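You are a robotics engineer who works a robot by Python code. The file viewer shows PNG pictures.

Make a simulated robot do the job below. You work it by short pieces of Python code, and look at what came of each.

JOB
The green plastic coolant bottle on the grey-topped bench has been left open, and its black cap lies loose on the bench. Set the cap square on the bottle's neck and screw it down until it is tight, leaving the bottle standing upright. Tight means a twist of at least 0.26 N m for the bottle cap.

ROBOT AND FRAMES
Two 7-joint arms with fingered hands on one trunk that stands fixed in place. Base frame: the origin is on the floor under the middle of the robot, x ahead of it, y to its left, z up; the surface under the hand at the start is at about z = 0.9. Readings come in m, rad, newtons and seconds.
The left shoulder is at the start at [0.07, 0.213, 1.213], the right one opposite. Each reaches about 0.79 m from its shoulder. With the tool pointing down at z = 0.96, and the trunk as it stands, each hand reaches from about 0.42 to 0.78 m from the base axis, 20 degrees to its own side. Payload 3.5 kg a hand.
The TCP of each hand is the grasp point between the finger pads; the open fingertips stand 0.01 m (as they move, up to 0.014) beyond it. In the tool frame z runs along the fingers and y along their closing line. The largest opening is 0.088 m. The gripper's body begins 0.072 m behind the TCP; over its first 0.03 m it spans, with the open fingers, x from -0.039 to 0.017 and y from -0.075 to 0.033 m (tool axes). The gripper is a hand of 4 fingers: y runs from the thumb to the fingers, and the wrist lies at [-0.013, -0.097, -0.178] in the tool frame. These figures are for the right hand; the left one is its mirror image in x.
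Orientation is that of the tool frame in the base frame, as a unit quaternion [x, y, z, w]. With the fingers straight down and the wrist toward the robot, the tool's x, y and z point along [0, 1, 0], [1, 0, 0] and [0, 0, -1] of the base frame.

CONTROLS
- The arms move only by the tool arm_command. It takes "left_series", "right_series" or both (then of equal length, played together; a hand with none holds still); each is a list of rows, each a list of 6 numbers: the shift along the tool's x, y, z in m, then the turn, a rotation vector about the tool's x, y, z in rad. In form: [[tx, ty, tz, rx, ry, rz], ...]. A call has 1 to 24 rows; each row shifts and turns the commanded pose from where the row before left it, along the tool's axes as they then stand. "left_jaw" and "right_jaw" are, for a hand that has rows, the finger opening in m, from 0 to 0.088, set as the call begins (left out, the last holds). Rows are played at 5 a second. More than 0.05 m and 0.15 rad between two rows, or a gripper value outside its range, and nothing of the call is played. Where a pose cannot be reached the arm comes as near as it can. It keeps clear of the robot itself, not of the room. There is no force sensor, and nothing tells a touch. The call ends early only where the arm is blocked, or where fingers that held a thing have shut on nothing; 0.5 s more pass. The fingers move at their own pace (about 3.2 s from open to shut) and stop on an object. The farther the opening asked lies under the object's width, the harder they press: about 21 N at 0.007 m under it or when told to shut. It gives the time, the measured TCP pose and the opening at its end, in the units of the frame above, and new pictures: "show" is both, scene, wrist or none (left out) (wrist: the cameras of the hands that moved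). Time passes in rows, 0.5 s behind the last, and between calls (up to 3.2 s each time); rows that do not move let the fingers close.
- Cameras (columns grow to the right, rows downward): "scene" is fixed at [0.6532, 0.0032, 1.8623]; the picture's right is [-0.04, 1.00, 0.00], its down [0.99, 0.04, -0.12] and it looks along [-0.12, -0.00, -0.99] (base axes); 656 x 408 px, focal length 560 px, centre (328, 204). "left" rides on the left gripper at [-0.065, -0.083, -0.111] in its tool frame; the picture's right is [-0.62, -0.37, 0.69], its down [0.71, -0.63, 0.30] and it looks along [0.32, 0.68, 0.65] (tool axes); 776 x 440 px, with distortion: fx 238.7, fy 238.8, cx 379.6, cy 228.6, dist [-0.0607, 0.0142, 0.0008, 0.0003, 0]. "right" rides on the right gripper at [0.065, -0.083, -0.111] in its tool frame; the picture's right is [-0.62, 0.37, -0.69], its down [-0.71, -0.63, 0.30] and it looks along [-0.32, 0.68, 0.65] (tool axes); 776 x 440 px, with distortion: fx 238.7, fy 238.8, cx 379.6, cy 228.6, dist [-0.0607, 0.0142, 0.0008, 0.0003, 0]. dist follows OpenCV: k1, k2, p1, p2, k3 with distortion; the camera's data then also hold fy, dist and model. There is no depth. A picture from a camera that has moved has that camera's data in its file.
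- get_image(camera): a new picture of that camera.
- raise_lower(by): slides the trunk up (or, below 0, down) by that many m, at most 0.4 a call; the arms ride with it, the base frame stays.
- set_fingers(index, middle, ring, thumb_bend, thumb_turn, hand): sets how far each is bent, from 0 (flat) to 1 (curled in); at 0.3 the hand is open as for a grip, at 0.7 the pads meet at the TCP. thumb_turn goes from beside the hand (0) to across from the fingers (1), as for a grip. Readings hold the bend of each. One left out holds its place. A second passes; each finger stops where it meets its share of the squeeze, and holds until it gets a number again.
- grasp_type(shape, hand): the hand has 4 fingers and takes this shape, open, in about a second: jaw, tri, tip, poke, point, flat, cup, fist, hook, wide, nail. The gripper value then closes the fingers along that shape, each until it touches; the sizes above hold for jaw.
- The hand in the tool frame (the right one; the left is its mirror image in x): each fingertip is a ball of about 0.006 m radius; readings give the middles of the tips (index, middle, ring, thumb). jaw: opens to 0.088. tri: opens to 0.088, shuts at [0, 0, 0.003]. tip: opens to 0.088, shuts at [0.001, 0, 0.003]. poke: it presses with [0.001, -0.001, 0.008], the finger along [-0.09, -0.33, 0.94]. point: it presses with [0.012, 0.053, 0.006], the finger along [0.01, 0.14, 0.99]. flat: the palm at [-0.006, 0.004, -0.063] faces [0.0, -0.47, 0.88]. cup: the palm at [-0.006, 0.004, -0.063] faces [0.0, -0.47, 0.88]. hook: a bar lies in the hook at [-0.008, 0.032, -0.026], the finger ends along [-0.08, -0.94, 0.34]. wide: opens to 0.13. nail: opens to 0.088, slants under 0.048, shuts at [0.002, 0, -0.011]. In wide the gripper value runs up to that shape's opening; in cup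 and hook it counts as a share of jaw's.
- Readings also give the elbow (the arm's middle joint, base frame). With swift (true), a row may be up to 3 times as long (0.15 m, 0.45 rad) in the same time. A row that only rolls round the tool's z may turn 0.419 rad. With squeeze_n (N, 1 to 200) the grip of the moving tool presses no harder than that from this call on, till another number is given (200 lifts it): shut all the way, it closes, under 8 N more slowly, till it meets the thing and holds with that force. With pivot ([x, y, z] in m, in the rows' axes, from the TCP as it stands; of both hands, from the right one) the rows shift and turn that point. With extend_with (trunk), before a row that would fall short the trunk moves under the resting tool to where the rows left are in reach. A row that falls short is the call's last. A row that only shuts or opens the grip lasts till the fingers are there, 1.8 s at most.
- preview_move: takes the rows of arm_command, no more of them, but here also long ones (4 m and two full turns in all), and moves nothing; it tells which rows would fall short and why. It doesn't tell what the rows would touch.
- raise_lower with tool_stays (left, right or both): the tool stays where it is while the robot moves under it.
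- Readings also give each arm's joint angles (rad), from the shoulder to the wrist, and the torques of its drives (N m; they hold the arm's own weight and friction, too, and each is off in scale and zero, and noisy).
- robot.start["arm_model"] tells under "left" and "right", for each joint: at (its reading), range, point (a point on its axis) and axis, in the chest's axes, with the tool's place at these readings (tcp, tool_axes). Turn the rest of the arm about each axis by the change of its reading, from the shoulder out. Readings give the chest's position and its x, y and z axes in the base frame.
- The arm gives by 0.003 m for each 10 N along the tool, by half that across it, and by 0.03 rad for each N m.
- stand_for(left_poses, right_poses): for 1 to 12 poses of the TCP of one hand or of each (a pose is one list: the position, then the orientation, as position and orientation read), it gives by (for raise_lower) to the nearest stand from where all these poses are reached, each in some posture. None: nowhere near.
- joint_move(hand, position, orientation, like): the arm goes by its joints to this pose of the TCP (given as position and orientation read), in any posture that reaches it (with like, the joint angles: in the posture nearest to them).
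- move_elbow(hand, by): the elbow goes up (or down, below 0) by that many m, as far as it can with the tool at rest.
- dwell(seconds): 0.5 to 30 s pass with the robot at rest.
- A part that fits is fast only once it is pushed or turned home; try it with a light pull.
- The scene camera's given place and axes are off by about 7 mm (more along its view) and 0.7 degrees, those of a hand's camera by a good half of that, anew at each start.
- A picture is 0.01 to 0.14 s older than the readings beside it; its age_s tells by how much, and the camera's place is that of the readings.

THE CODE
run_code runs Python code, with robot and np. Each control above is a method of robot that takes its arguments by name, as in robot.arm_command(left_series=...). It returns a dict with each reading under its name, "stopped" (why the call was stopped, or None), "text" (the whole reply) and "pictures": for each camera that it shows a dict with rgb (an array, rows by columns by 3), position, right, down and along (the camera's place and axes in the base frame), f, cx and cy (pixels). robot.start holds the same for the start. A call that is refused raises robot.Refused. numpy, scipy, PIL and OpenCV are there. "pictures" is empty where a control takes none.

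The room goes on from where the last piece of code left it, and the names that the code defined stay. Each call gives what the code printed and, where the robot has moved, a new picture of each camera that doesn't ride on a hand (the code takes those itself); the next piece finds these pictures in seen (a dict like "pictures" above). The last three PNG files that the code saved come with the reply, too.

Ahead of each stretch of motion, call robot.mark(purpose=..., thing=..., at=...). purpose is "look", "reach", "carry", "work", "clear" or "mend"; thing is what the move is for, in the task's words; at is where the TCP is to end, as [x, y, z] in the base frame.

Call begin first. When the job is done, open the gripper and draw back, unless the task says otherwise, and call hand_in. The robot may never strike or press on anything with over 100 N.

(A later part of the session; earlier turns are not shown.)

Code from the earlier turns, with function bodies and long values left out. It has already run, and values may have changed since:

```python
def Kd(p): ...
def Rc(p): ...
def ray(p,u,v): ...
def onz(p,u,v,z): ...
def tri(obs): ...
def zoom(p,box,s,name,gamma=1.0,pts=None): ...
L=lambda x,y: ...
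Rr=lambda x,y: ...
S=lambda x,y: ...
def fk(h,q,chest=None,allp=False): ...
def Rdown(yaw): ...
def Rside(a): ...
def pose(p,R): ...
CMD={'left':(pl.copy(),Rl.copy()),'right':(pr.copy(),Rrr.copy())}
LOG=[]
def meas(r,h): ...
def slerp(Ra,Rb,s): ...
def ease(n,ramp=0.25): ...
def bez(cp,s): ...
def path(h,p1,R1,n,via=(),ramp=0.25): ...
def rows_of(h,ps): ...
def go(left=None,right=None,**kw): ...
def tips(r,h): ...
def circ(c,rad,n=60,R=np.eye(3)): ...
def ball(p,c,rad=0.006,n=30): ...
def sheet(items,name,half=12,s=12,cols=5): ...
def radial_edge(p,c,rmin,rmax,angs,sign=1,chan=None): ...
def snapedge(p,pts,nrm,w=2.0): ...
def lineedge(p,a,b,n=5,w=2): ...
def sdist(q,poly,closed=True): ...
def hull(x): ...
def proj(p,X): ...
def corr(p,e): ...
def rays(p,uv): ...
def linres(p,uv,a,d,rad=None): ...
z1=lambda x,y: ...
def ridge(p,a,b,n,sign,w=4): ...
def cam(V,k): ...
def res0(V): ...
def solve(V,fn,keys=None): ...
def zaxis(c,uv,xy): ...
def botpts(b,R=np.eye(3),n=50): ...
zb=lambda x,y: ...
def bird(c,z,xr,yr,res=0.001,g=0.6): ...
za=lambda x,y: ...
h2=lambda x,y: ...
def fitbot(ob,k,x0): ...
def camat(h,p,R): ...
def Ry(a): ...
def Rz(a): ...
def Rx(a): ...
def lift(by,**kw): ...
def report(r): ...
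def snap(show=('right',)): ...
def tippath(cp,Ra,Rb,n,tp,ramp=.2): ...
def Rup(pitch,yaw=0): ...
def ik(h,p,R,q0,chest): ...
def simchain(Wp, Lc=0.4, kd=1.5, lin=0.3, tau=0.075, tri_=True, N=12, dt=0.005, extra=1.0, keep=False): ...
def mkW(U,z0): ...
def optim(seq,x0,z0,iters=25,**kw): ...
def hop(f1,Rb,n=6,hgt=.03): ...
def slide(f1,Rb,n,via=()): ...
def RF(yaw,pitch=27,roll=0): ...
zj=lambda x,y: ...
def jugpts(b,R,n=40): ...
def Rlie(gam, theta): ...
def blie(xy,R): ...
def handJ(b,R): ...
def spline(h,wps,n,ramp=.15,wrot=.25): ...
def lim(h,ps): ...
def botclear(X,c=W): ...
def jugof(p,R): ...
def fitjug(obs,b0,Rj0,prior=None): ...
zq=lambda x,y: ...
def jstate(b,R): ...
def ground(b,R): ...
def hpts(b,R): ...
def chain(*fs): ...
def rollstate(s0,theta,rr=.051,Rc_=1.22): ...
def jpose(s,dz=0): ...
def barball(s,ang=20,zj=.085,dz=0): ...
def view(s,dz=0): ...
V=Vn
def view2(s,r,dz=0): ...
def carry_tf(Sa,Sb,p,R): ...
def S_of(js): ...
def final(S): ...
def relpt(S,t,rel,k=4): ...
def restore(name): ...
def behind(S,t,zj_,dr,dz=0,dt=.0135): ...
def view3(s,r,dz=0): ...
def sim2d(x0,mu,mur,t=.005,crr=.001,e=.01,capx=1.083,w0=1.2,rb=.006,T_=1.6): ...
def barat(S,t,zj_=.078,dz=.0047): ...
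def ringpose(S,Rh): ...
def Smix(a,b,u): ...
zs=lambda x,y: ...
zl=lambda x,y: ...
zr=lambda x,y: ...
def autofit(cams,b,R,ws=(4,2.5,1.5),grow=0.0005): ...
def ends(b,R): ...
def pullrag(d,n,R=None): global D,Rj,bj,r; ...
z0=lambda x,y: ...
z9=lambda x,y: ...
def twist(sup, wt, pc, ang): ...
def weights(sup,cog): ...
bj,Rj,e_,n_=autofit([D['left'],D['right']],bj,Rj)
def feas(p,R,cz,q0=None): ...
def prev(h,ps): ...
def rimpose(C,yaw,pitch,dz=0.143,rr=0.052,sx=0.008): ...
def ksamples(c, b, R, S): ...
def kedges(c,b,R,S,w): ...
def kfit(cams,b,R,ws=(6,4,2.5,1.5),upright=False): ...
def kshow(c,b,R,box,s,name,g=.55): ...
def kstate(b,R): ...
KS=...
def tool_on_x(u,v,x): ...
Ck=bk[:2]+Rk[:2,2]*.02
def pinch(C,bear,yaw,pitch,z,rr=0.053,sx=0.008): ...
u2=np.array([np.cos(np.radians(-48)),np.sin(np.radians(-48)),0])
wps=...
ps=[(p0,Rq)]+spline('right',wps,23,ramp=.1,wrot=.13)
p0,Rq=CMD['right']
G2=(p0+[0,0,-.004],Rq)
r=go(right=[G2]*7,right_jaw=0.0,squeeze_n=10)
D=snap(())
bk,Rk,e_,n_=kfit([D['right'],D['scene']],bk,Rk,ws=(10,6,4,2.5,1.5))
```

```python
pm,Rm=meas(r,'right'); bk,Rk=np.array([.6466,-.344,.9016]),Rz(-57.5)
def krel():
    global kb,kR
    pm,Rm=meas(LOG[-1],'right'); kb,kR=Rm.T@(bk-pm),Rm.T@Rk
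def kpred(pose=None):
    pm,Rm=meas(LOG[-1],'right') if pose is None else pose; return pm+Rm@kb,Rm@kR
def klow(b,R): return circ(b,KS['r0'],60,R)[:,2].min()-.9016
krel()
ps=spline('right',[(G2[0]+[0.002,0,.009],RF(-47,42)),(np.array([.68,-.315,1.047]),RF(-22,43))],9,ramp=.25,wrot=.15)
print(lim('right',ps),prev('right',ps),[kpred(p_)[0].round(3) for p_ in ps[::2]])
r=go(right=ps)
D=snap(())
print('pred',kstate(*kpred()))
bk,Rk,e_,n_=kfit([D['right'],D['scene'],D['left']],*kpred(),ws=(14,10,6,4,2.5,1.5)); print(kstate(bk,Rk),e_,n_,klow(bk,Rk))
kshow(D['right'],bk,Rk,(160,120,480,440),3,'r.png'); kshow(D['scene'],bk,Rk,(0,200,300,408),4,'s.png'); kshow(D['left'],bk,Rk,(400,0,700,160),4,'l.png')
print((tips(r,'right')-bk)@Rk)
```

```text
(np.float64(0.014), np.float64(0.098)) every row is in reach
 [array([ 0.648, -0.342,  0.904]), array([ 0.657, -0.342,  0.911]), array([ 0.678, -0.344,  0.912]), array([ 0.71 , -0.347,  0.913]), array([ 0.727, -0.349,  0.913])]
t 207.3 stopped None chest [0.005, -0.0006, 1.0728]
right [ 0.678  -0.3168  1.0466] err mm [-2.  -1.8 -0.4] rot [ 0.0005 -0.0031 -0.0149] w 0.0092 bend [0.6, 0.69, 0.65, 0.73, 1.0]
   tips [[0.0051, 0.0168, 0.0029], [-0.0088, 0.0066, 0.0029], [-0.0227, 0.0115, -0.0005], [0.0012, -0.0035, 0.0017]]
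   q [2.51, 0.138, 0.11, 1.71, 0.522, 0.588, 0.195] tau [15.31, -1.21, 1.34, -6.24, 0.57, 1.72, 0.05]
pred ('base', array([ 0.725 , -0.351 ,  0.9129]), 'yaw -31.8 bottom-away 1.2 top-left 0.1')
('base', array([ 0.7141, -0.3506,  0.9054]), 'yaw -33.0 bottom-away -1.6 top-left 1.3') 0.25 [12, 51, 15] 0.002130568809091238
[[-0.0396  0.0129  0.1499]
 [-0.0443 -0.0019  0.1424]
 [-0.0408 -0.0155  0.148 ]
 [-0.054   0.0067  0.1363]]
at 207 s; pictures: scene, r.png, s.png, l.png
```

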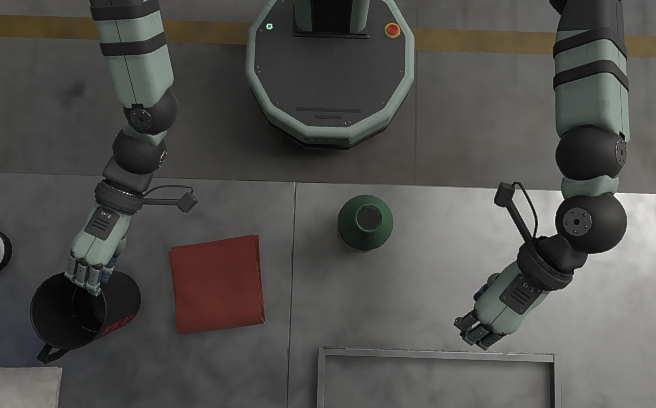

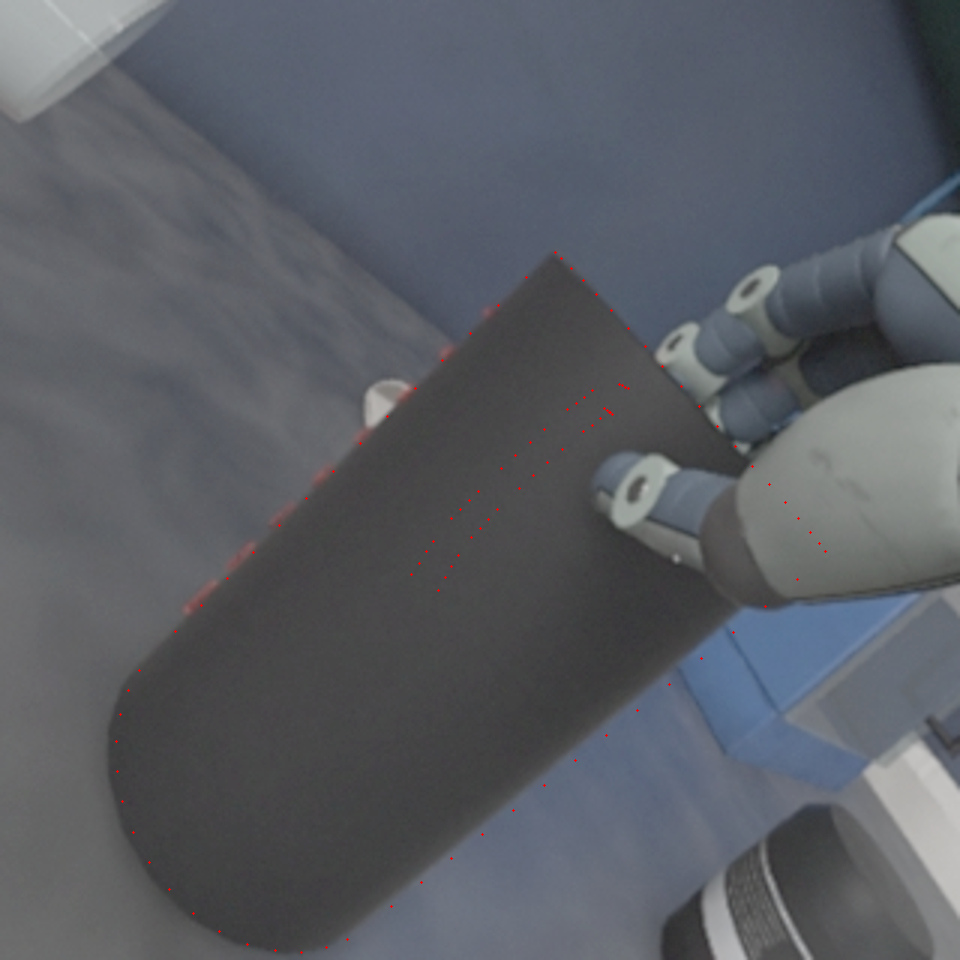

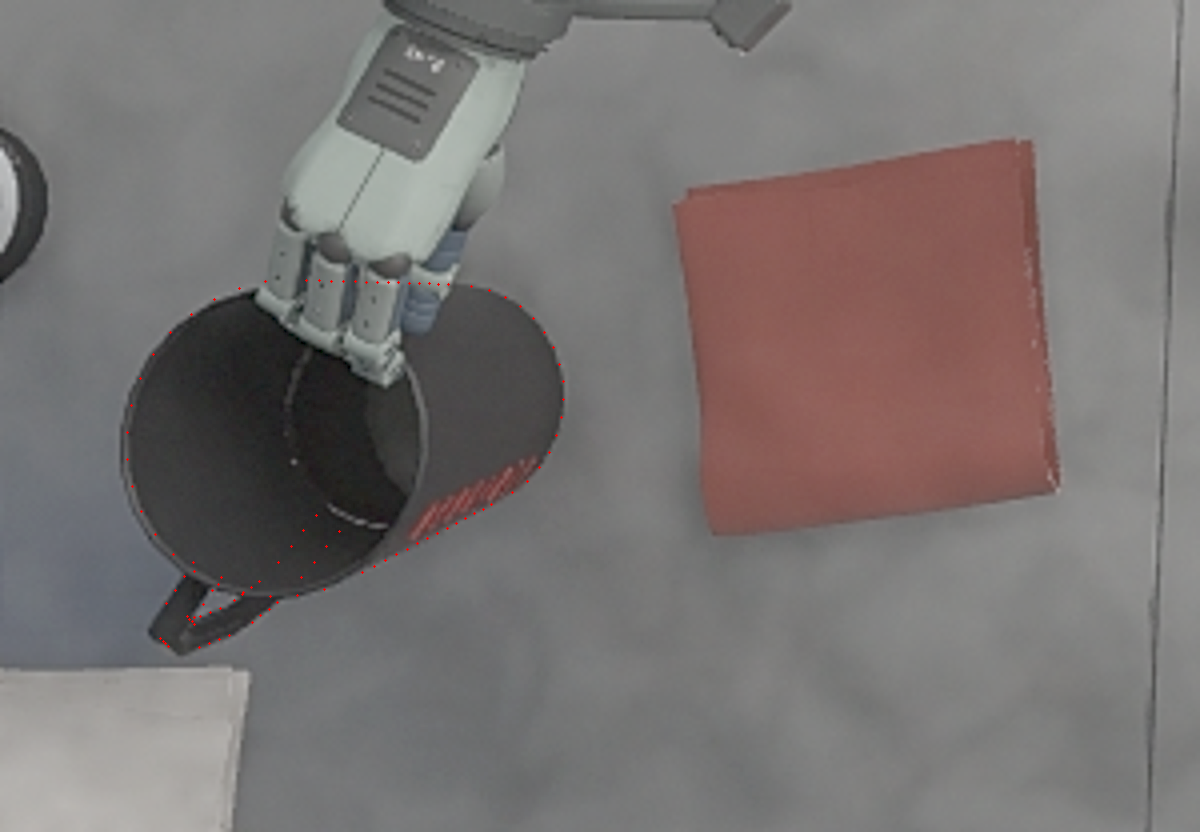

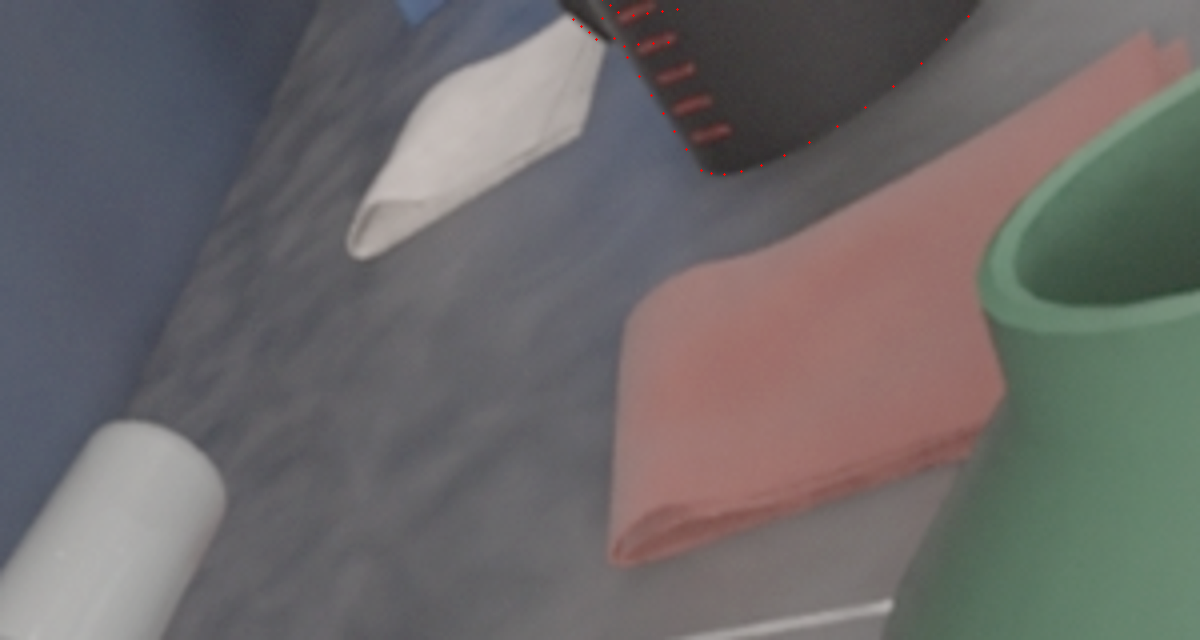

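```python
krel()
def kpose(C,yaw,pitch,roll=0,clr=.004):
    # hand pose that puts the black jug's base centre over C, its lowest edge clr over the bench
    R=RF(yaw,pitch,roll); b=np.array([C[0],C[1],.9]); b[2]+=clr-klow(b,R@kR); return b-R@kb,R
def kcorner(b,R,i=3): return b+R@np.array([KS['H'][i,0],0,KS['H'][i,1]])
wps=[kpose((.815,-.32),-2,45,clr=.007),kpose((.835,-.22),10,46,clr=.007),kpose((.835,-.10),15,46,clr=.007),kpose((.862,-.068),16,47,clr=.006)]
ps=spline('right',wps,22,ramp=.2,wrot=.15)
pl=path('left',np.array([.755,.27,1.08]),RF(-38,15),22)
print(lim('right',ps),prev('right',ps),prev('left',pl))
for p_ in ps[::3]: b_,R_=kpred(p_); print(b_.round(3),kcorner(b_,R_).round(3),round(klow(b_,R_),4))
robot.mark(purpose='mend',thing='black jug, as a rake for the clear jug and the black cap',at=ps[-1][0].tolist())
r=go(right=ps,left=pl)
D=snap(())
print('pred',kstate(*kpred()))
bk,Rk,e_,n_=kfit([D['right'],D['scene'],D['left']],*kpred(),ws=(10,6,4,2.5,1.5)); print(kstate(bk,Rk),e_,n_,klow(bk,Rk),kcorner(bk,Rk))
kshow(D['right'],bk,Rk,(160,60,480,440),3,'r.png'); kshow(D['left'],bk,Rk,(330,0,580,200),6,'l.png')
print((tips(r,'right')-bk)@Rk)
```

```text
(np.float64(0.023), np.float64(0.077)) every row is in reach
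 left hand would fall short: row 13, 14, 15, 16, 17, 18, 20 (row 13: the arm is stretched; short by 0.005 m and 0.0 rad; no clear posture reaches the last pose from here; it does with the tool turned by [0.052, -0.506, 0.105] rad about the base axes; with extend_with the robot looks for a place from which the rows are in reach)

[ 0.72  -0.348  0.906] [ 0.803 -0.397  0.974] 0.0025
[ 0.767 -0.34   0.908] [ 0.857 -0.376  0.977] 0.0049
[ 0.817 -0.318  0.91 ] [ 0.91  -0.335  0.981] 0.007
[ 0.832 -0.257  0.91 ] [ 0.926 -0.26   0.982] 0.0071
[ 0.835 -0.191  0.91 ] [ 0.929 -0.188  0.982] 0.007
[ 0.834 -0.131  0.91 ] [ 0.928 -0.124  0.982] 0.0069
[ 0.845 -0.083  0.91 ] [ 0.938 -0.073  0.983] 0.0067
[ 0.862 -0.068  0.91 ] [ 0.954 -0.058  0.984] 0.006
t 210.6 stopped None chest [0.0062, 0.0008, 1.072]
right [ 0.7811 -0.1887  1.0478] err mm [ -22.5 -122.     0.5] rot [-0.0014  0.0085 -0.0941] w 0.0072 bend [0.6, 0.69, 0.66, 0.71, 1.0]
   tips [[0.0051, 0.0168, 0.0029], [-0.0106, 0.007, 0.0036], [-0.0227, 0.0115, -0.0005], [-0.0002, -0.0036, 0.0016]]
   q [2.231, 0.113, 0.014, 1.199, -0.278, 0.393, -0.22] tau [18.38, 0.39, 1.4, -7.79, -0.52, 1.71, -0.03]
pred ('base', array([ 0.8379, -0.1956,  0.9096]), 'yaw 0.5 bottom-away 1.8 top-left 0.7')
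('base', array([ 0.8354, -0.2021,  0.9071]), 'yaw 0.9 bottom-away 0.3 top-left 2.8') 0.27 [12, 16, 59] 0.003157964715072459 [ 0.9303 -0.1972  0.9781]
[[-0.0406  0.0141  0.152 ]
 [-0.0441 -0.002   0.1436]
 [-0.0419 -0.0142  0.1491]
 [-0.0545  0.0071  0.1378]]
at 211 s; pictures: scene, r.png, l.png
```

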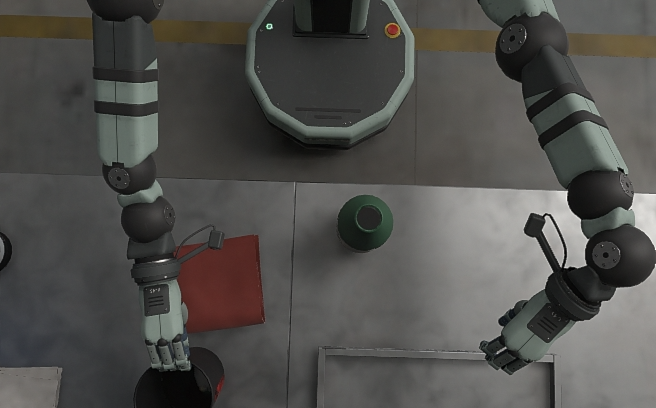

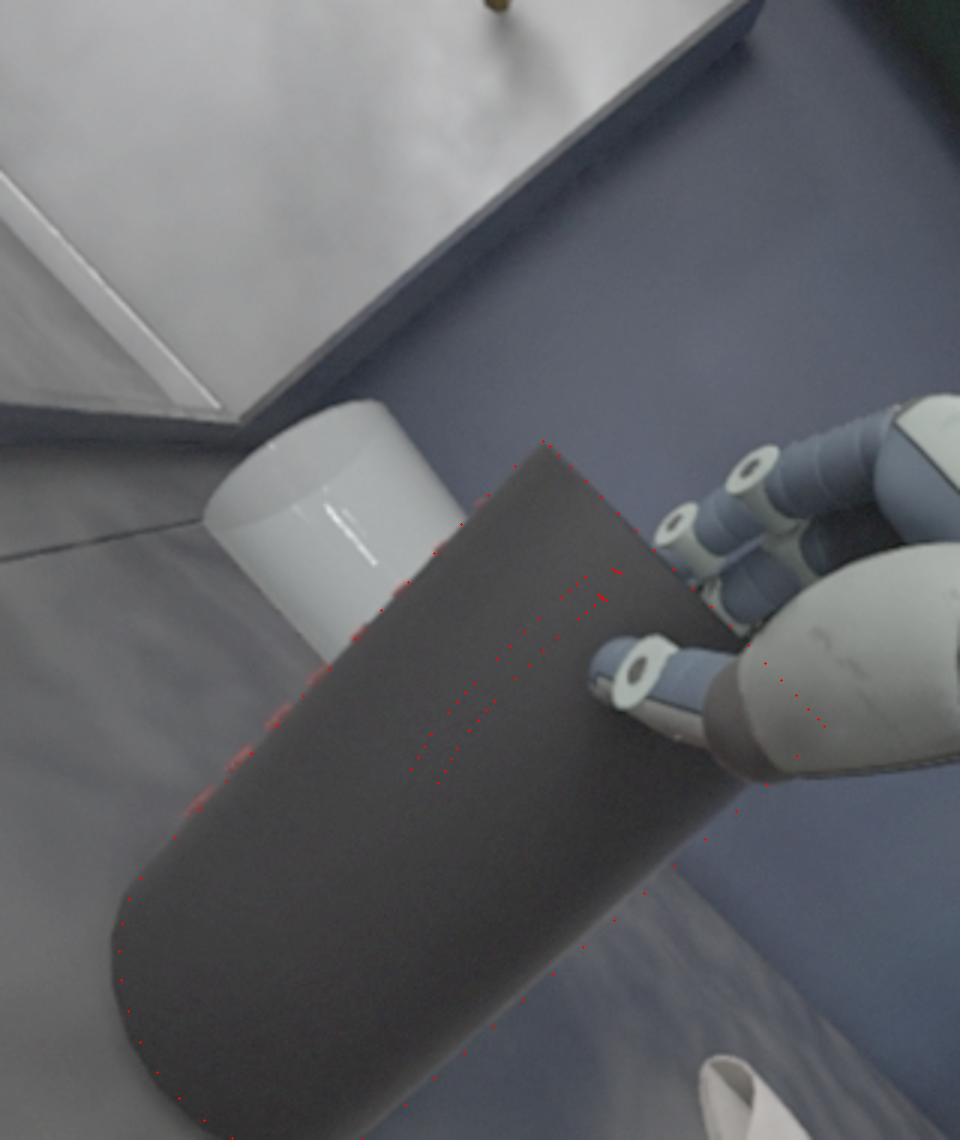

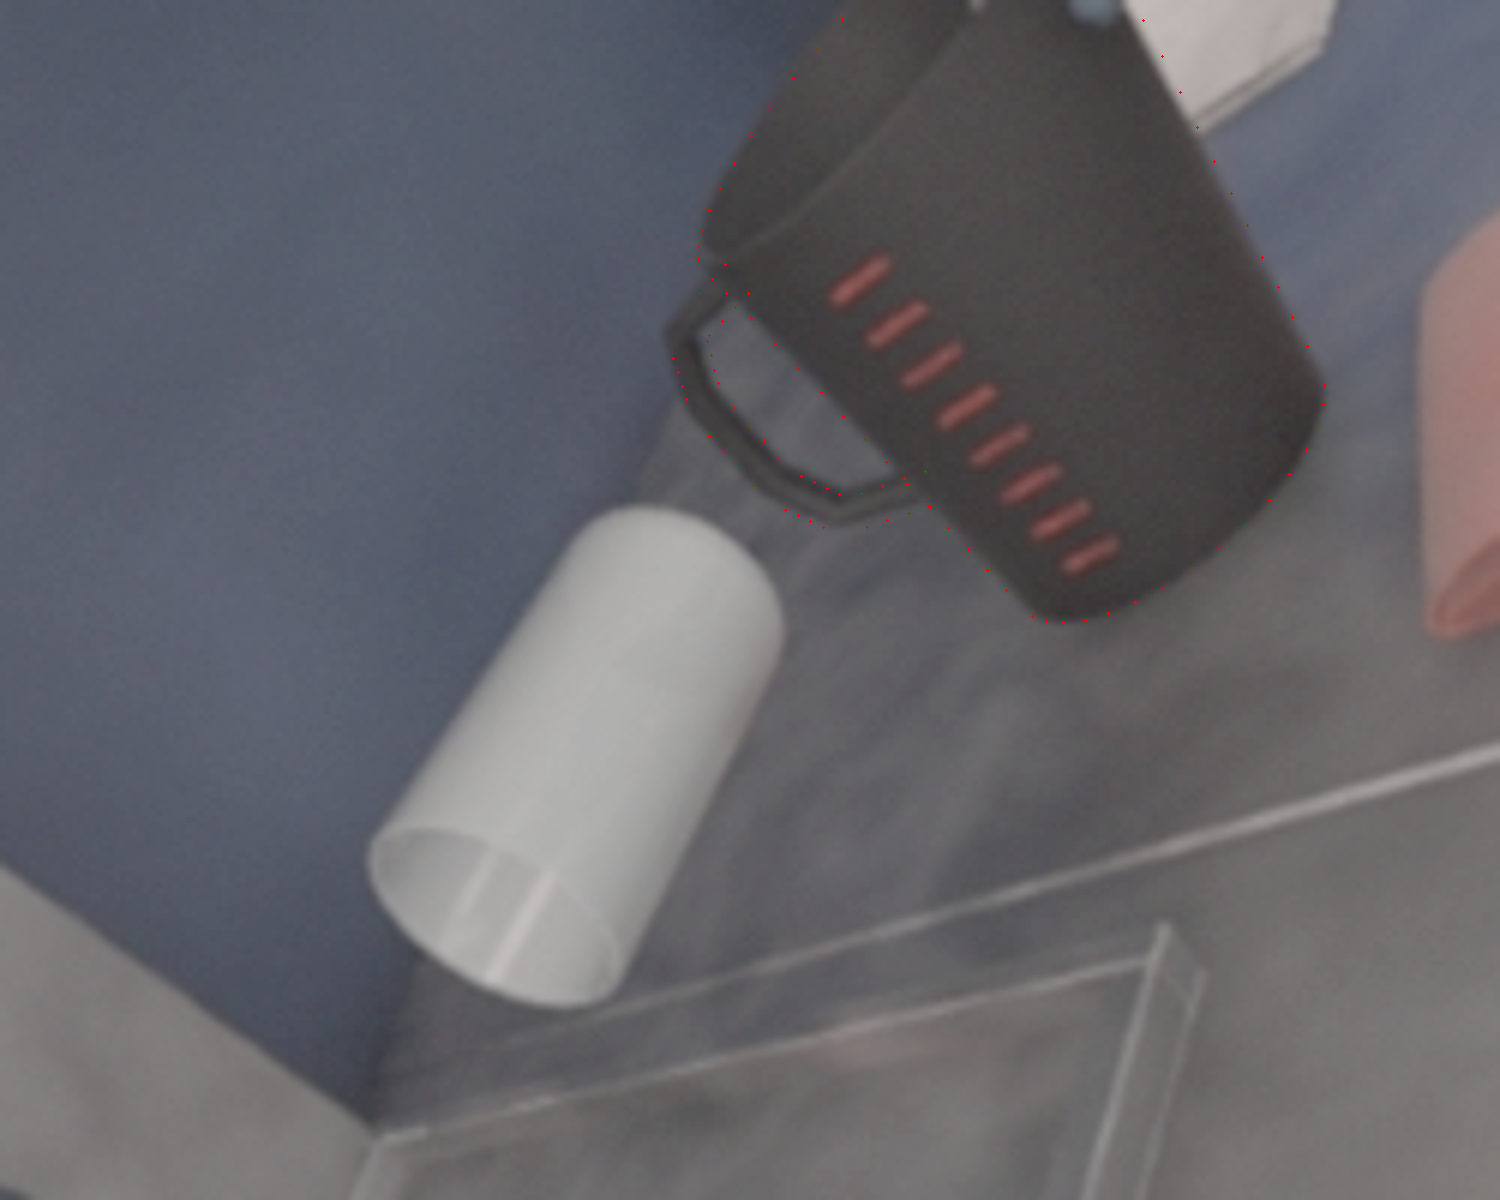

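```python
print([l for l in r['text'].split('\n') if 'short' in l or 'row' in l])
print(ps[12][0],meas(r,'right')[0],pl[12][0],meas(r,'left')[0])
b1,R1,e_,n_=autofit([D['left'],D['right']],bj,Rj); print(ends(b1,R1),e_,n_)
cs=[D['left'],D['right']]+[cam(V,(k,c)) for k in (71,72,73) for c in ('left','right')]
b1,R1,e_,n_=autofit(cs,bj,Rj); print(ends(b1,R1),e_,n_)
zoom(D['left'],(370,60,500,180),8,'l.png',.6,proj(D['left'],jugpts(b1,R1)))
zoom(D['right'],(210,170,340,300),8,'r.png',.6,proj(D['right'],jugpts(b1,R1)))
```

```text
['left hand out of reach, approached as far as the arm can: row 13 (row 13: the arm is stretched; short by 0.006 m and 0.0 rad)']
[ 0.7794 -0.185   1.0486] [ 0.7811 -0.1887  1.0478] [0.7341 0.2437 1.0951] [0.7322 0.2417 1.0986]
('base', array([ 1.0155, -0.219 ,  0.9504]), 'mouth', array([ 1.0414, -0.0611,  0.9513]), 'gam -9.3 tilt 0.3', array([ 2.9, -2.9])) 0.3063340385888391 [120, 65]
code125:10: RuntimeWarning: invalid value encountered in divide
  q=at(s); t=at(s+1)-at(s-1); n=np.c_[t[:,1],-t[:,0]]; n/=np.linalg.norm(n,axis=1)[:,None]; n*=np.sign(((q-q.mean(0))*n).sum(1))[:,None]
('base', array([ 1.0152, -0.2189,  0.9508]), 'mouth', array([ 1.0422, -0.0612,  0.9533]), 'gam -9.7 tilt 0.9', array([ 3.3, -0.8])) 0.333252492450974 [120, 66, 120, 81, 120, 120]
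at 211 s; pictures: l.png, r.png
```

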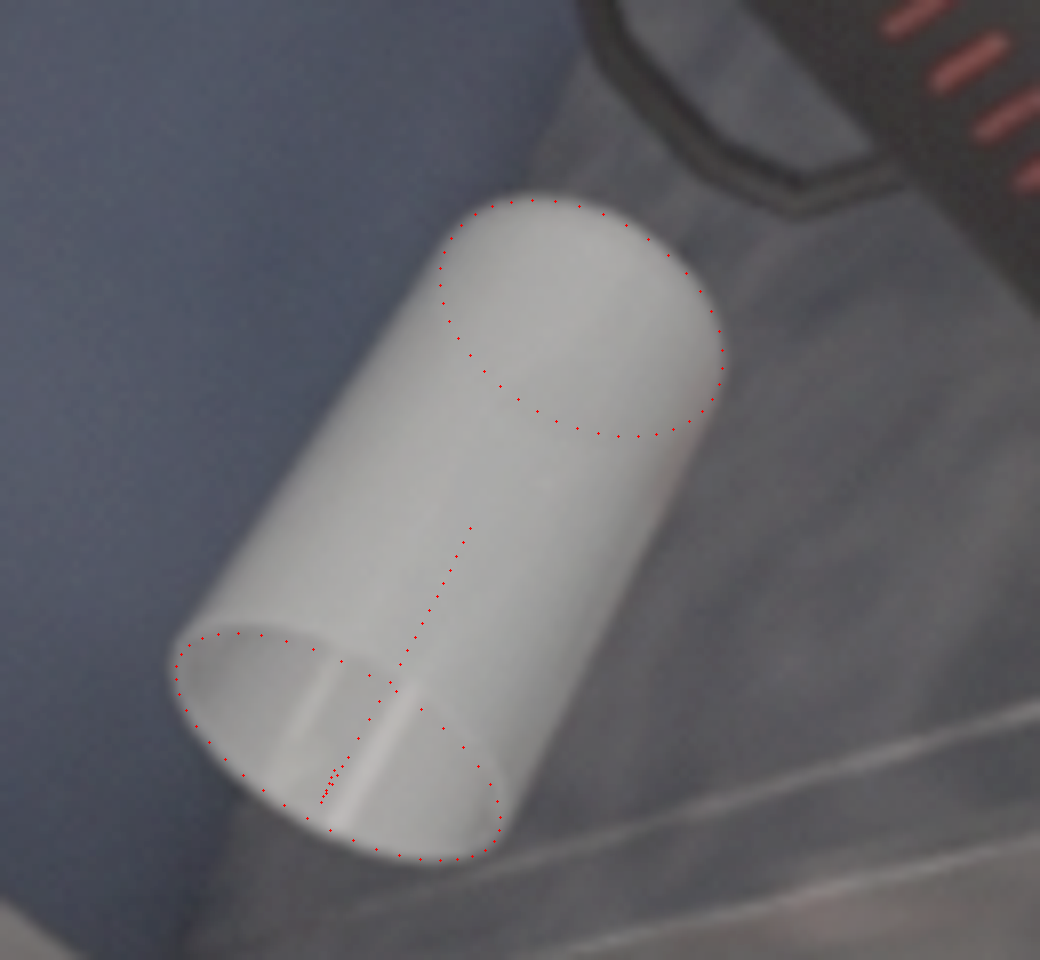

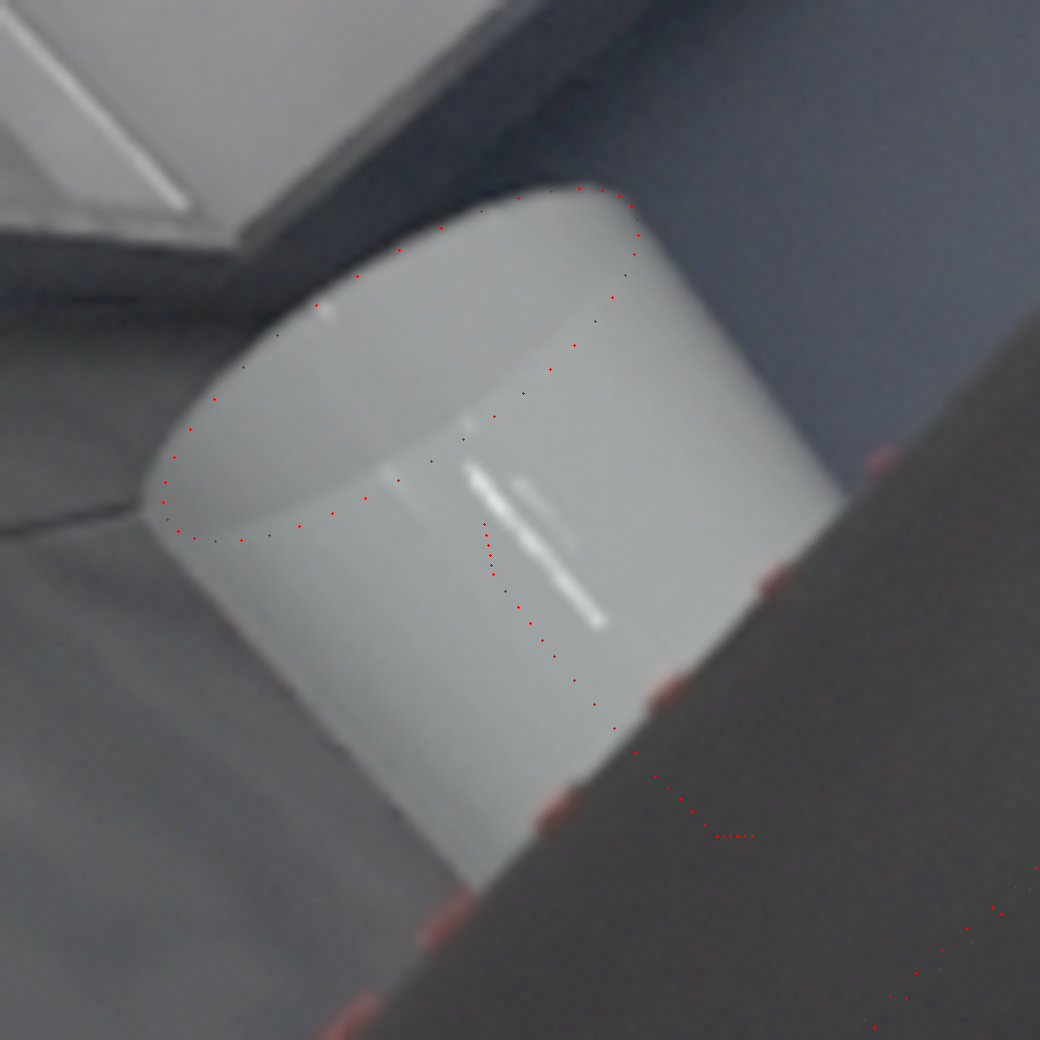

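```python
bj,Rj=b1,R1
CMD['right']=ps[12]; CMD['left']=meas(r,'left')
zoom(D['scene'],(300,335,380,408),10,'s.png',.7)
print([onz(D['scene'],u,v,.926).round(4) for u,v in ((319,348),(317.3,405))])
krel()
def cpose(c,yaw,pitch,roll=0,clr=.004):
    # hand pose that puts the black jug's lower handle corner over c
    R=RF(yaw,pitch,roll); b=np.array([0,0,.9]); b[2]+=clr-klow(b,R@kR); b[:2]+=np.array(c)-kcorner(b,R@kR)[:2]; return b-R@kb,R
wps=[cpose((.932,-.10),14,46.5,-1,.006),cpose((.945,-.048),17,47,-3,.005),cpose((.966,-.038),17.5,48,-3,.005)]
ps=spline('right',wps,11,ramp=.3,wrot=.15)
print(lim('right',ps),prev('right',ps))
for p_ in ps[::2]: b_,R_=kpred(p_); print(kstate(b_,R_),kcorner(b_,R_).round(3),round(klow(b_,R_),4))
for pit in (48,50,52):
  for x in (.996,1.0,1.004,1.008):
    q_=cpose((x,-.036),16,pit,-3); w=q_[0]+q_[1]@np.array([-.013,-.097,-.178]); print(pit,x,round(np.linalg.norm(w-[.07,-.213,1.072]),4),kcorner(*kpred(q_)).round(4),kstate(*kpred(q_)))
```

```text
[array([0.7796, 0.0016, 0.926 ]), array([0.87  , 0.0021, 0.926 ])]
(np.float64(0.022), np.float64(0.029)) every row is in reach

('base', array([ 0.8326, -0.1947,  0.9076]), 'yaw 1.9 bottom-away -0.2 top-left 2.9') [ 0.928 -0.188  0.978] 0.0035
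('base', array([ 0.8334, -0.1698,  0.9089]), 'yaw 2.3 bottom-away -0.0 top-left 3.0') [ 0.929 -0.162  0.979] 0.0048
('base', array([ 0.8362, -0.1297,  0.9105]), 'yaw 3.6 bottom-away 0.3 top-left 3.5') [ 0.931 -0.12   0.981] 0.0059
('base', array([ 0.8424, -0.0887,  0.9112]), 'yaw 5.7 bottom-away 0.8 top-left 4.7') [ 0.936 -0.074  0.983] 0.0056
('base', array([ 0.8606, -0.0623,  0.9116]), 'yaw 7.6 bottom-away 1.7 top-left 5.8') [ 0.952 -0.043  0.984] 0.005
('base', array([ 0.8753, -0.0574,  0.9116]), 'yaw 7.9 bottom-away 2.3 top-left 5.6') [ 0.966 -0.038  0.986] 0.005
48 0.996 0.598 [ 0.996  -0.036   0.9846] ('base', array([ 0.9049, -0.0531,  0.9106]), 'yaw 6.4 bottom-away 2.3 top-left 5.6')
48 1.0 0.602 [ 1.     -0.036   0.9846] ('base', array([ 0.9089, -0.0531,  0.9106]), 'yaw 6.4 bottom-away 2.3 top-left 5.6')
48 1.004 0.6059 [ 1.004  -0.036   0.9846] ('base', array([ 0.9129, -0.0531,  0.9106]), 'yaw 6.4 bottom-away 2.3 top-left 5.6')
48 1.008 0.6098 [ 1.008  -0.036   0.9846] ('base', array([ 0.9169, -0.0531,  0.9106]), 'yaw 6.4 bottom-away 2.3 top-left 5.6')
50 0.996 0.5941 [ 0.996  -0.036   0.9884] ('base', array([ 0.9074, -0.0525,  0.9112]), 'yaw 6.5 bottom-away 4.3 top-left 5.2')
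50 1.0 0.5981 [ 1.     -0.036   0.9884] ('base', array([ 0.9114, -0.0525,  0.9112]), 'yaw 6.5 bottom-away 4.3 top-left 5.2')
50 1.004 0.602 [ 1.004  -0.036   0.9884] ('base', array([ 0.9154, -0.0525,  0.9112]), 'yaw 6.5 bottom-away 4.3 top-left 5.2')
50 1.008 0.6059 [ 1.008  -0.036   0.9884] ('base', array([ 0.9194, -0.0525,  0.9112]), 'yaw 6.5 bottom-away 4.3 top-left 5.2')
52 0.996 0.5907 [ 0.996  -0.036   0.9925] ('base', array([ 0.9101, -0.0519,  0.9122]), 'yaw 6.5 bottom-away 6.2 top-left 4.9')
52 1.0 0.5947 [ 1.     -0.036   0.9925] ('base', array([ 0.9141, -0.0519,  0.9122]), 'yaw 6.5 bottom-away 6.2 top-left 4.9')
52 1.004 0.5986 [ 1.004  -0.036   0.9925] ('base', array([ 0.9181, -0.0519,  0.9122]), 'yaw 6.5 bottom-away 6.2 top-left 4.9')
52 1.008 0.6025 [ 1.008  -0.036   0.9925] ('base', array([ 0.9221, -0.0519,  0.9122]), 'yaw 6.5 bottom-away 6.2 top-left 4.9')
at 211 s; pictures: scene, s.png
```

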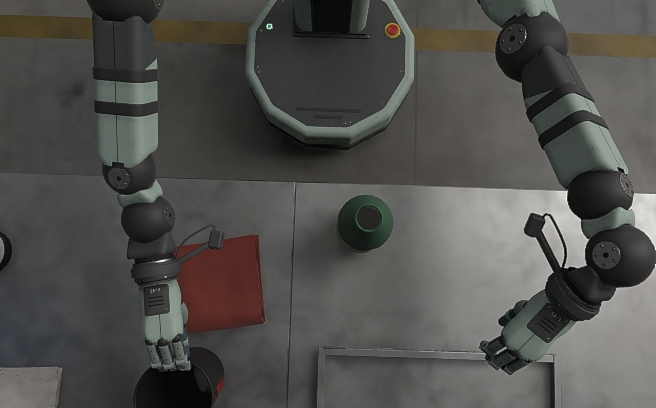

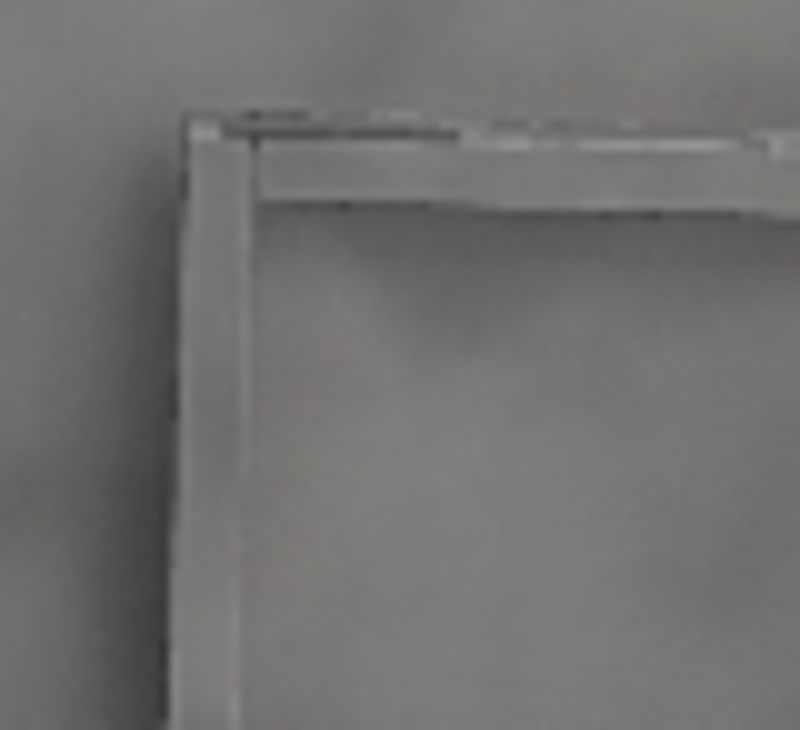

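```python
def cpose(c,yaw,pitch,roll=0,clr=.004):
    R=RF(yaw,pitch,roll); b=np.array([0,0,.9]); b[2]+=clr-klow(b,R@kR); b[:2]+=np.array(c)-kcorner(b,R@kR,4)[:2]; return b-R@kb,R
def wd(q_): return round(np.linalg.norm(q_[0]+q_[1]@np.array([-.013,-.097,-.178])-[.07,-.213,1.072]),4)
for pit in (53,56,59):
  for yw in (10,13,16,19):
    q_=cpose((1.0,-.038),yw,pit,-2,.003); print(pit,yw,wd(q_),kcorner(*kpred(q_),4).round(4),kcorner(*kpred(q_),3).round(4),kstate(*kpred(q_)))
sup=np.array([[0,0],[0,.16],[.083,.075]]); wt=weights(sup,[.007,.062]); print(wt)
for al in (-10,0,5,10,15,20,25,30):
    t,F=twist(sup,wt,np.array([-.053,.16]),-90-al); v=t[:2]+t[2]*np.array([-.16,-.053]); print(al,'v dir',round(np.degrees(np.arctan2(v[1],v[0]))),'base/v',(t[:2]/np.linalg.norm(v)).round(2),'deg per cm',round(np.degrees(t[2]/np.linalg.norm(v))/100,2))
wps=[cpose((.925,-.11),12,49,-1,.007),cpose((.942,-.055),16,53,-2,.006),cpose((.965,-.042),16,56,-2,.006)]
ps=spline('right',wps,12,ramp=.3,wrot=.15)
print(lim('right',ps),prev('right',ps))
r=go(right=ps,squeeze_n=14)
D=snap(())
print('pred',kstate(*kpred()))
bk,Rk,e_,n_=kfit([D['right'],D['scene'],D['left']],*kpred(),ws=(14,10,6,4,2.5,1.5)); print(kstate(bk,Rk),e_,n_,klow(bk,Rk),kcorner(bk,Rk,4))
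kshow(D['right'],bk,Rk,(160,60,480,440),3,'r.png'); kshow(D['left'],bk,Rk,(330,0,580,200),6,'l.png')
print((tips(r,'right')-bk)@Rk)
```

```text
53 10 0.6027 [ 1.     -0.038   0.9695] [ 1.0077 -0.0365  0.9928] ('base', array([ 0.9217, -0.0417,  0.9113]), 'yaw 0.4 bottom-away 7.1 top-left 3.7')
53 13 0.6009 [ 1.     -0.038   0.9695] [ 1.0076 -0.0361  0.9928] ('base', array([ 0.922 , -0.0458,  0.9113]), 'yaw 3.4 bottom-away 7.1 top-left 3.7')
53 16 0.6007 [ 1.     -0.038   0.9695] [ 1.0075 -0.0357  0.9928] ('base', array([ 0.9225, -0.0499,  0.9113]), 'yaw 6.4 bottom-away 7.1 top-left 3.7')
53 19 0.602 [ 1.     -0.038   0.9695] [ 1.0073 -0.0353  0.9928] ('base', array([ 0.9233, -0.0539,  0.9113]), 'yaw 9.4 bottom-away 7.1 top-left 3.7')
56 10 0.5976 [ 1.     -0.038   0.9756] [ 1.0064 -0.0367  0.9993] ('base', array([ 0.9248, -0.0413,  0.9134]), 'yaw 0.5 bottom-away 10.0 top-left 3.2')
56 13 0.596 [ 1.     -0.038   0.9756] [ 1.0064 -0.0364  0.9993] ('base', array([ 0.9251, -0.0453,  0.9134]), 'yaw 3.5 bottom-away 10.0 top-left 3.2')
56 16 0.5958 [ 1.     -0.038   0.9756] [ 1.0063 -0.036   0.9993] ('base', array([ 0.9256, -0.0492,  0.9134]), 'yaw 6.5 bottom-away 10.0 top-left 3.2')
56 19 0.5972 [ 1.     -0.038   0.9756] [ 1.0062 -0.0357  0.9993] ('base', array([ 0.9263, -0.0531,  0.9134]), 'yaw 9.5 bottom-away 10.0 top-left 3.2')
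59 10 0.5938 [ 1.     -0.038   0.9816] [ 1.0052 -0.0369  1.0057] ('base', array([ 0.9281, -0.0409,  0.9156]), 'yaw 0.5 bottom-away 13.0 top-left 2.7')
59 13 0.5922 [ 1.     -0.038   0.9816] [ 1.0052 -0.0366  1.0057] ('base', array([ 0.9284, -0.0446,  0.9156]), 'yaw 3.5 bottom-away 13.0 top-left 2.7')
59 16 0.5921 [ 1.     -0.038   0.9816] [ 1.0051 -0.0364  1.0057] ('base', array([ 0.9288, -0.0484,  0.9156]), 'yaw 6.5 bottom-away 13.0 top-left 2.7')
59 19 0.5936 [ 1.     -0.038   0.9816] [ 1.005  -0.0361  1.0057] ('base', array([ 0.9295, -0.0521,  0.9156]), 'yaw 9.5 bottom-away 13.0 top-left 2.7')
[0.5677 0.348  0.0843]
-10 v dir -113 base/v [ 0.43 -0.64] deg per cm 2.96
0 v dir -124 base/v [ 0.36 -0.53] deg per cm 3.26
5 v dir -128 base/v [ 0.29 -0.49] deg per cm 3.24
10 v dir -133 base/v [ 0.22 -0.43] deg per cm 3.24
15 v dir -140 base/v [ 0.15 -0.34] deg per cm 3.28
20 v dir -148 base/v [ 0.08 -0.22] deg per cm 3.33
25 v dir -157 base/v [ 0.02 -0.07] deg per cm 3.39
30 v dir -162 base/v [ 0. -0.] deg per cm 3.4
(np.float64(0.019), np.float64(0.045)) every row is in reach

t 214.1 stopped None chest [0.0059, 0.0007, 1.0704]
right [ 0.8165 -0.0497  1.048 ] err mm [ 4.1 -3.   2.2] rot [-0.001  -0.0015 -0.0124] w 0.0059 bend [0.6, 0.69, 0.66, 0.7, 1.0]
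   tips [[0.0051, 0.0168, 0.0029], [-0.0093, 0.0056, 0.003], [-0.0227, 0.0115, -0.0005], [-0.0002, -0.0036, 0.0016]]
   q [2.007, -0.11, 0.14, 0.874, -0.127, 0.489, -0.173] tau [20.59, 2.56, 0.91, -7.89, -0.33, 1.85, -0.02]
pred ('base', array([ 0.8948, -0.0573,  0.9187]), 'yaw 5.8 bottom-away 10.1 top-left 3.3')
('base', array([ 0.8947, -0.0609,  0.9187]), 'yaw 5.0 bottom-away 9.6 top-left 4.1') 0.21 [19, 1, 62] 0.008422265438344234 [ 0.9698 -0.0509  0.9803]
[[-0.0418  0.0148  0.1519]
 [-0.0466 -0.0001  0.1427]
 [-0.0427 -0.0135  0.1486]
 [-0.0555  0.0078  0.1375]]
at 214 s; pictures: scene, r.png, l.png
```

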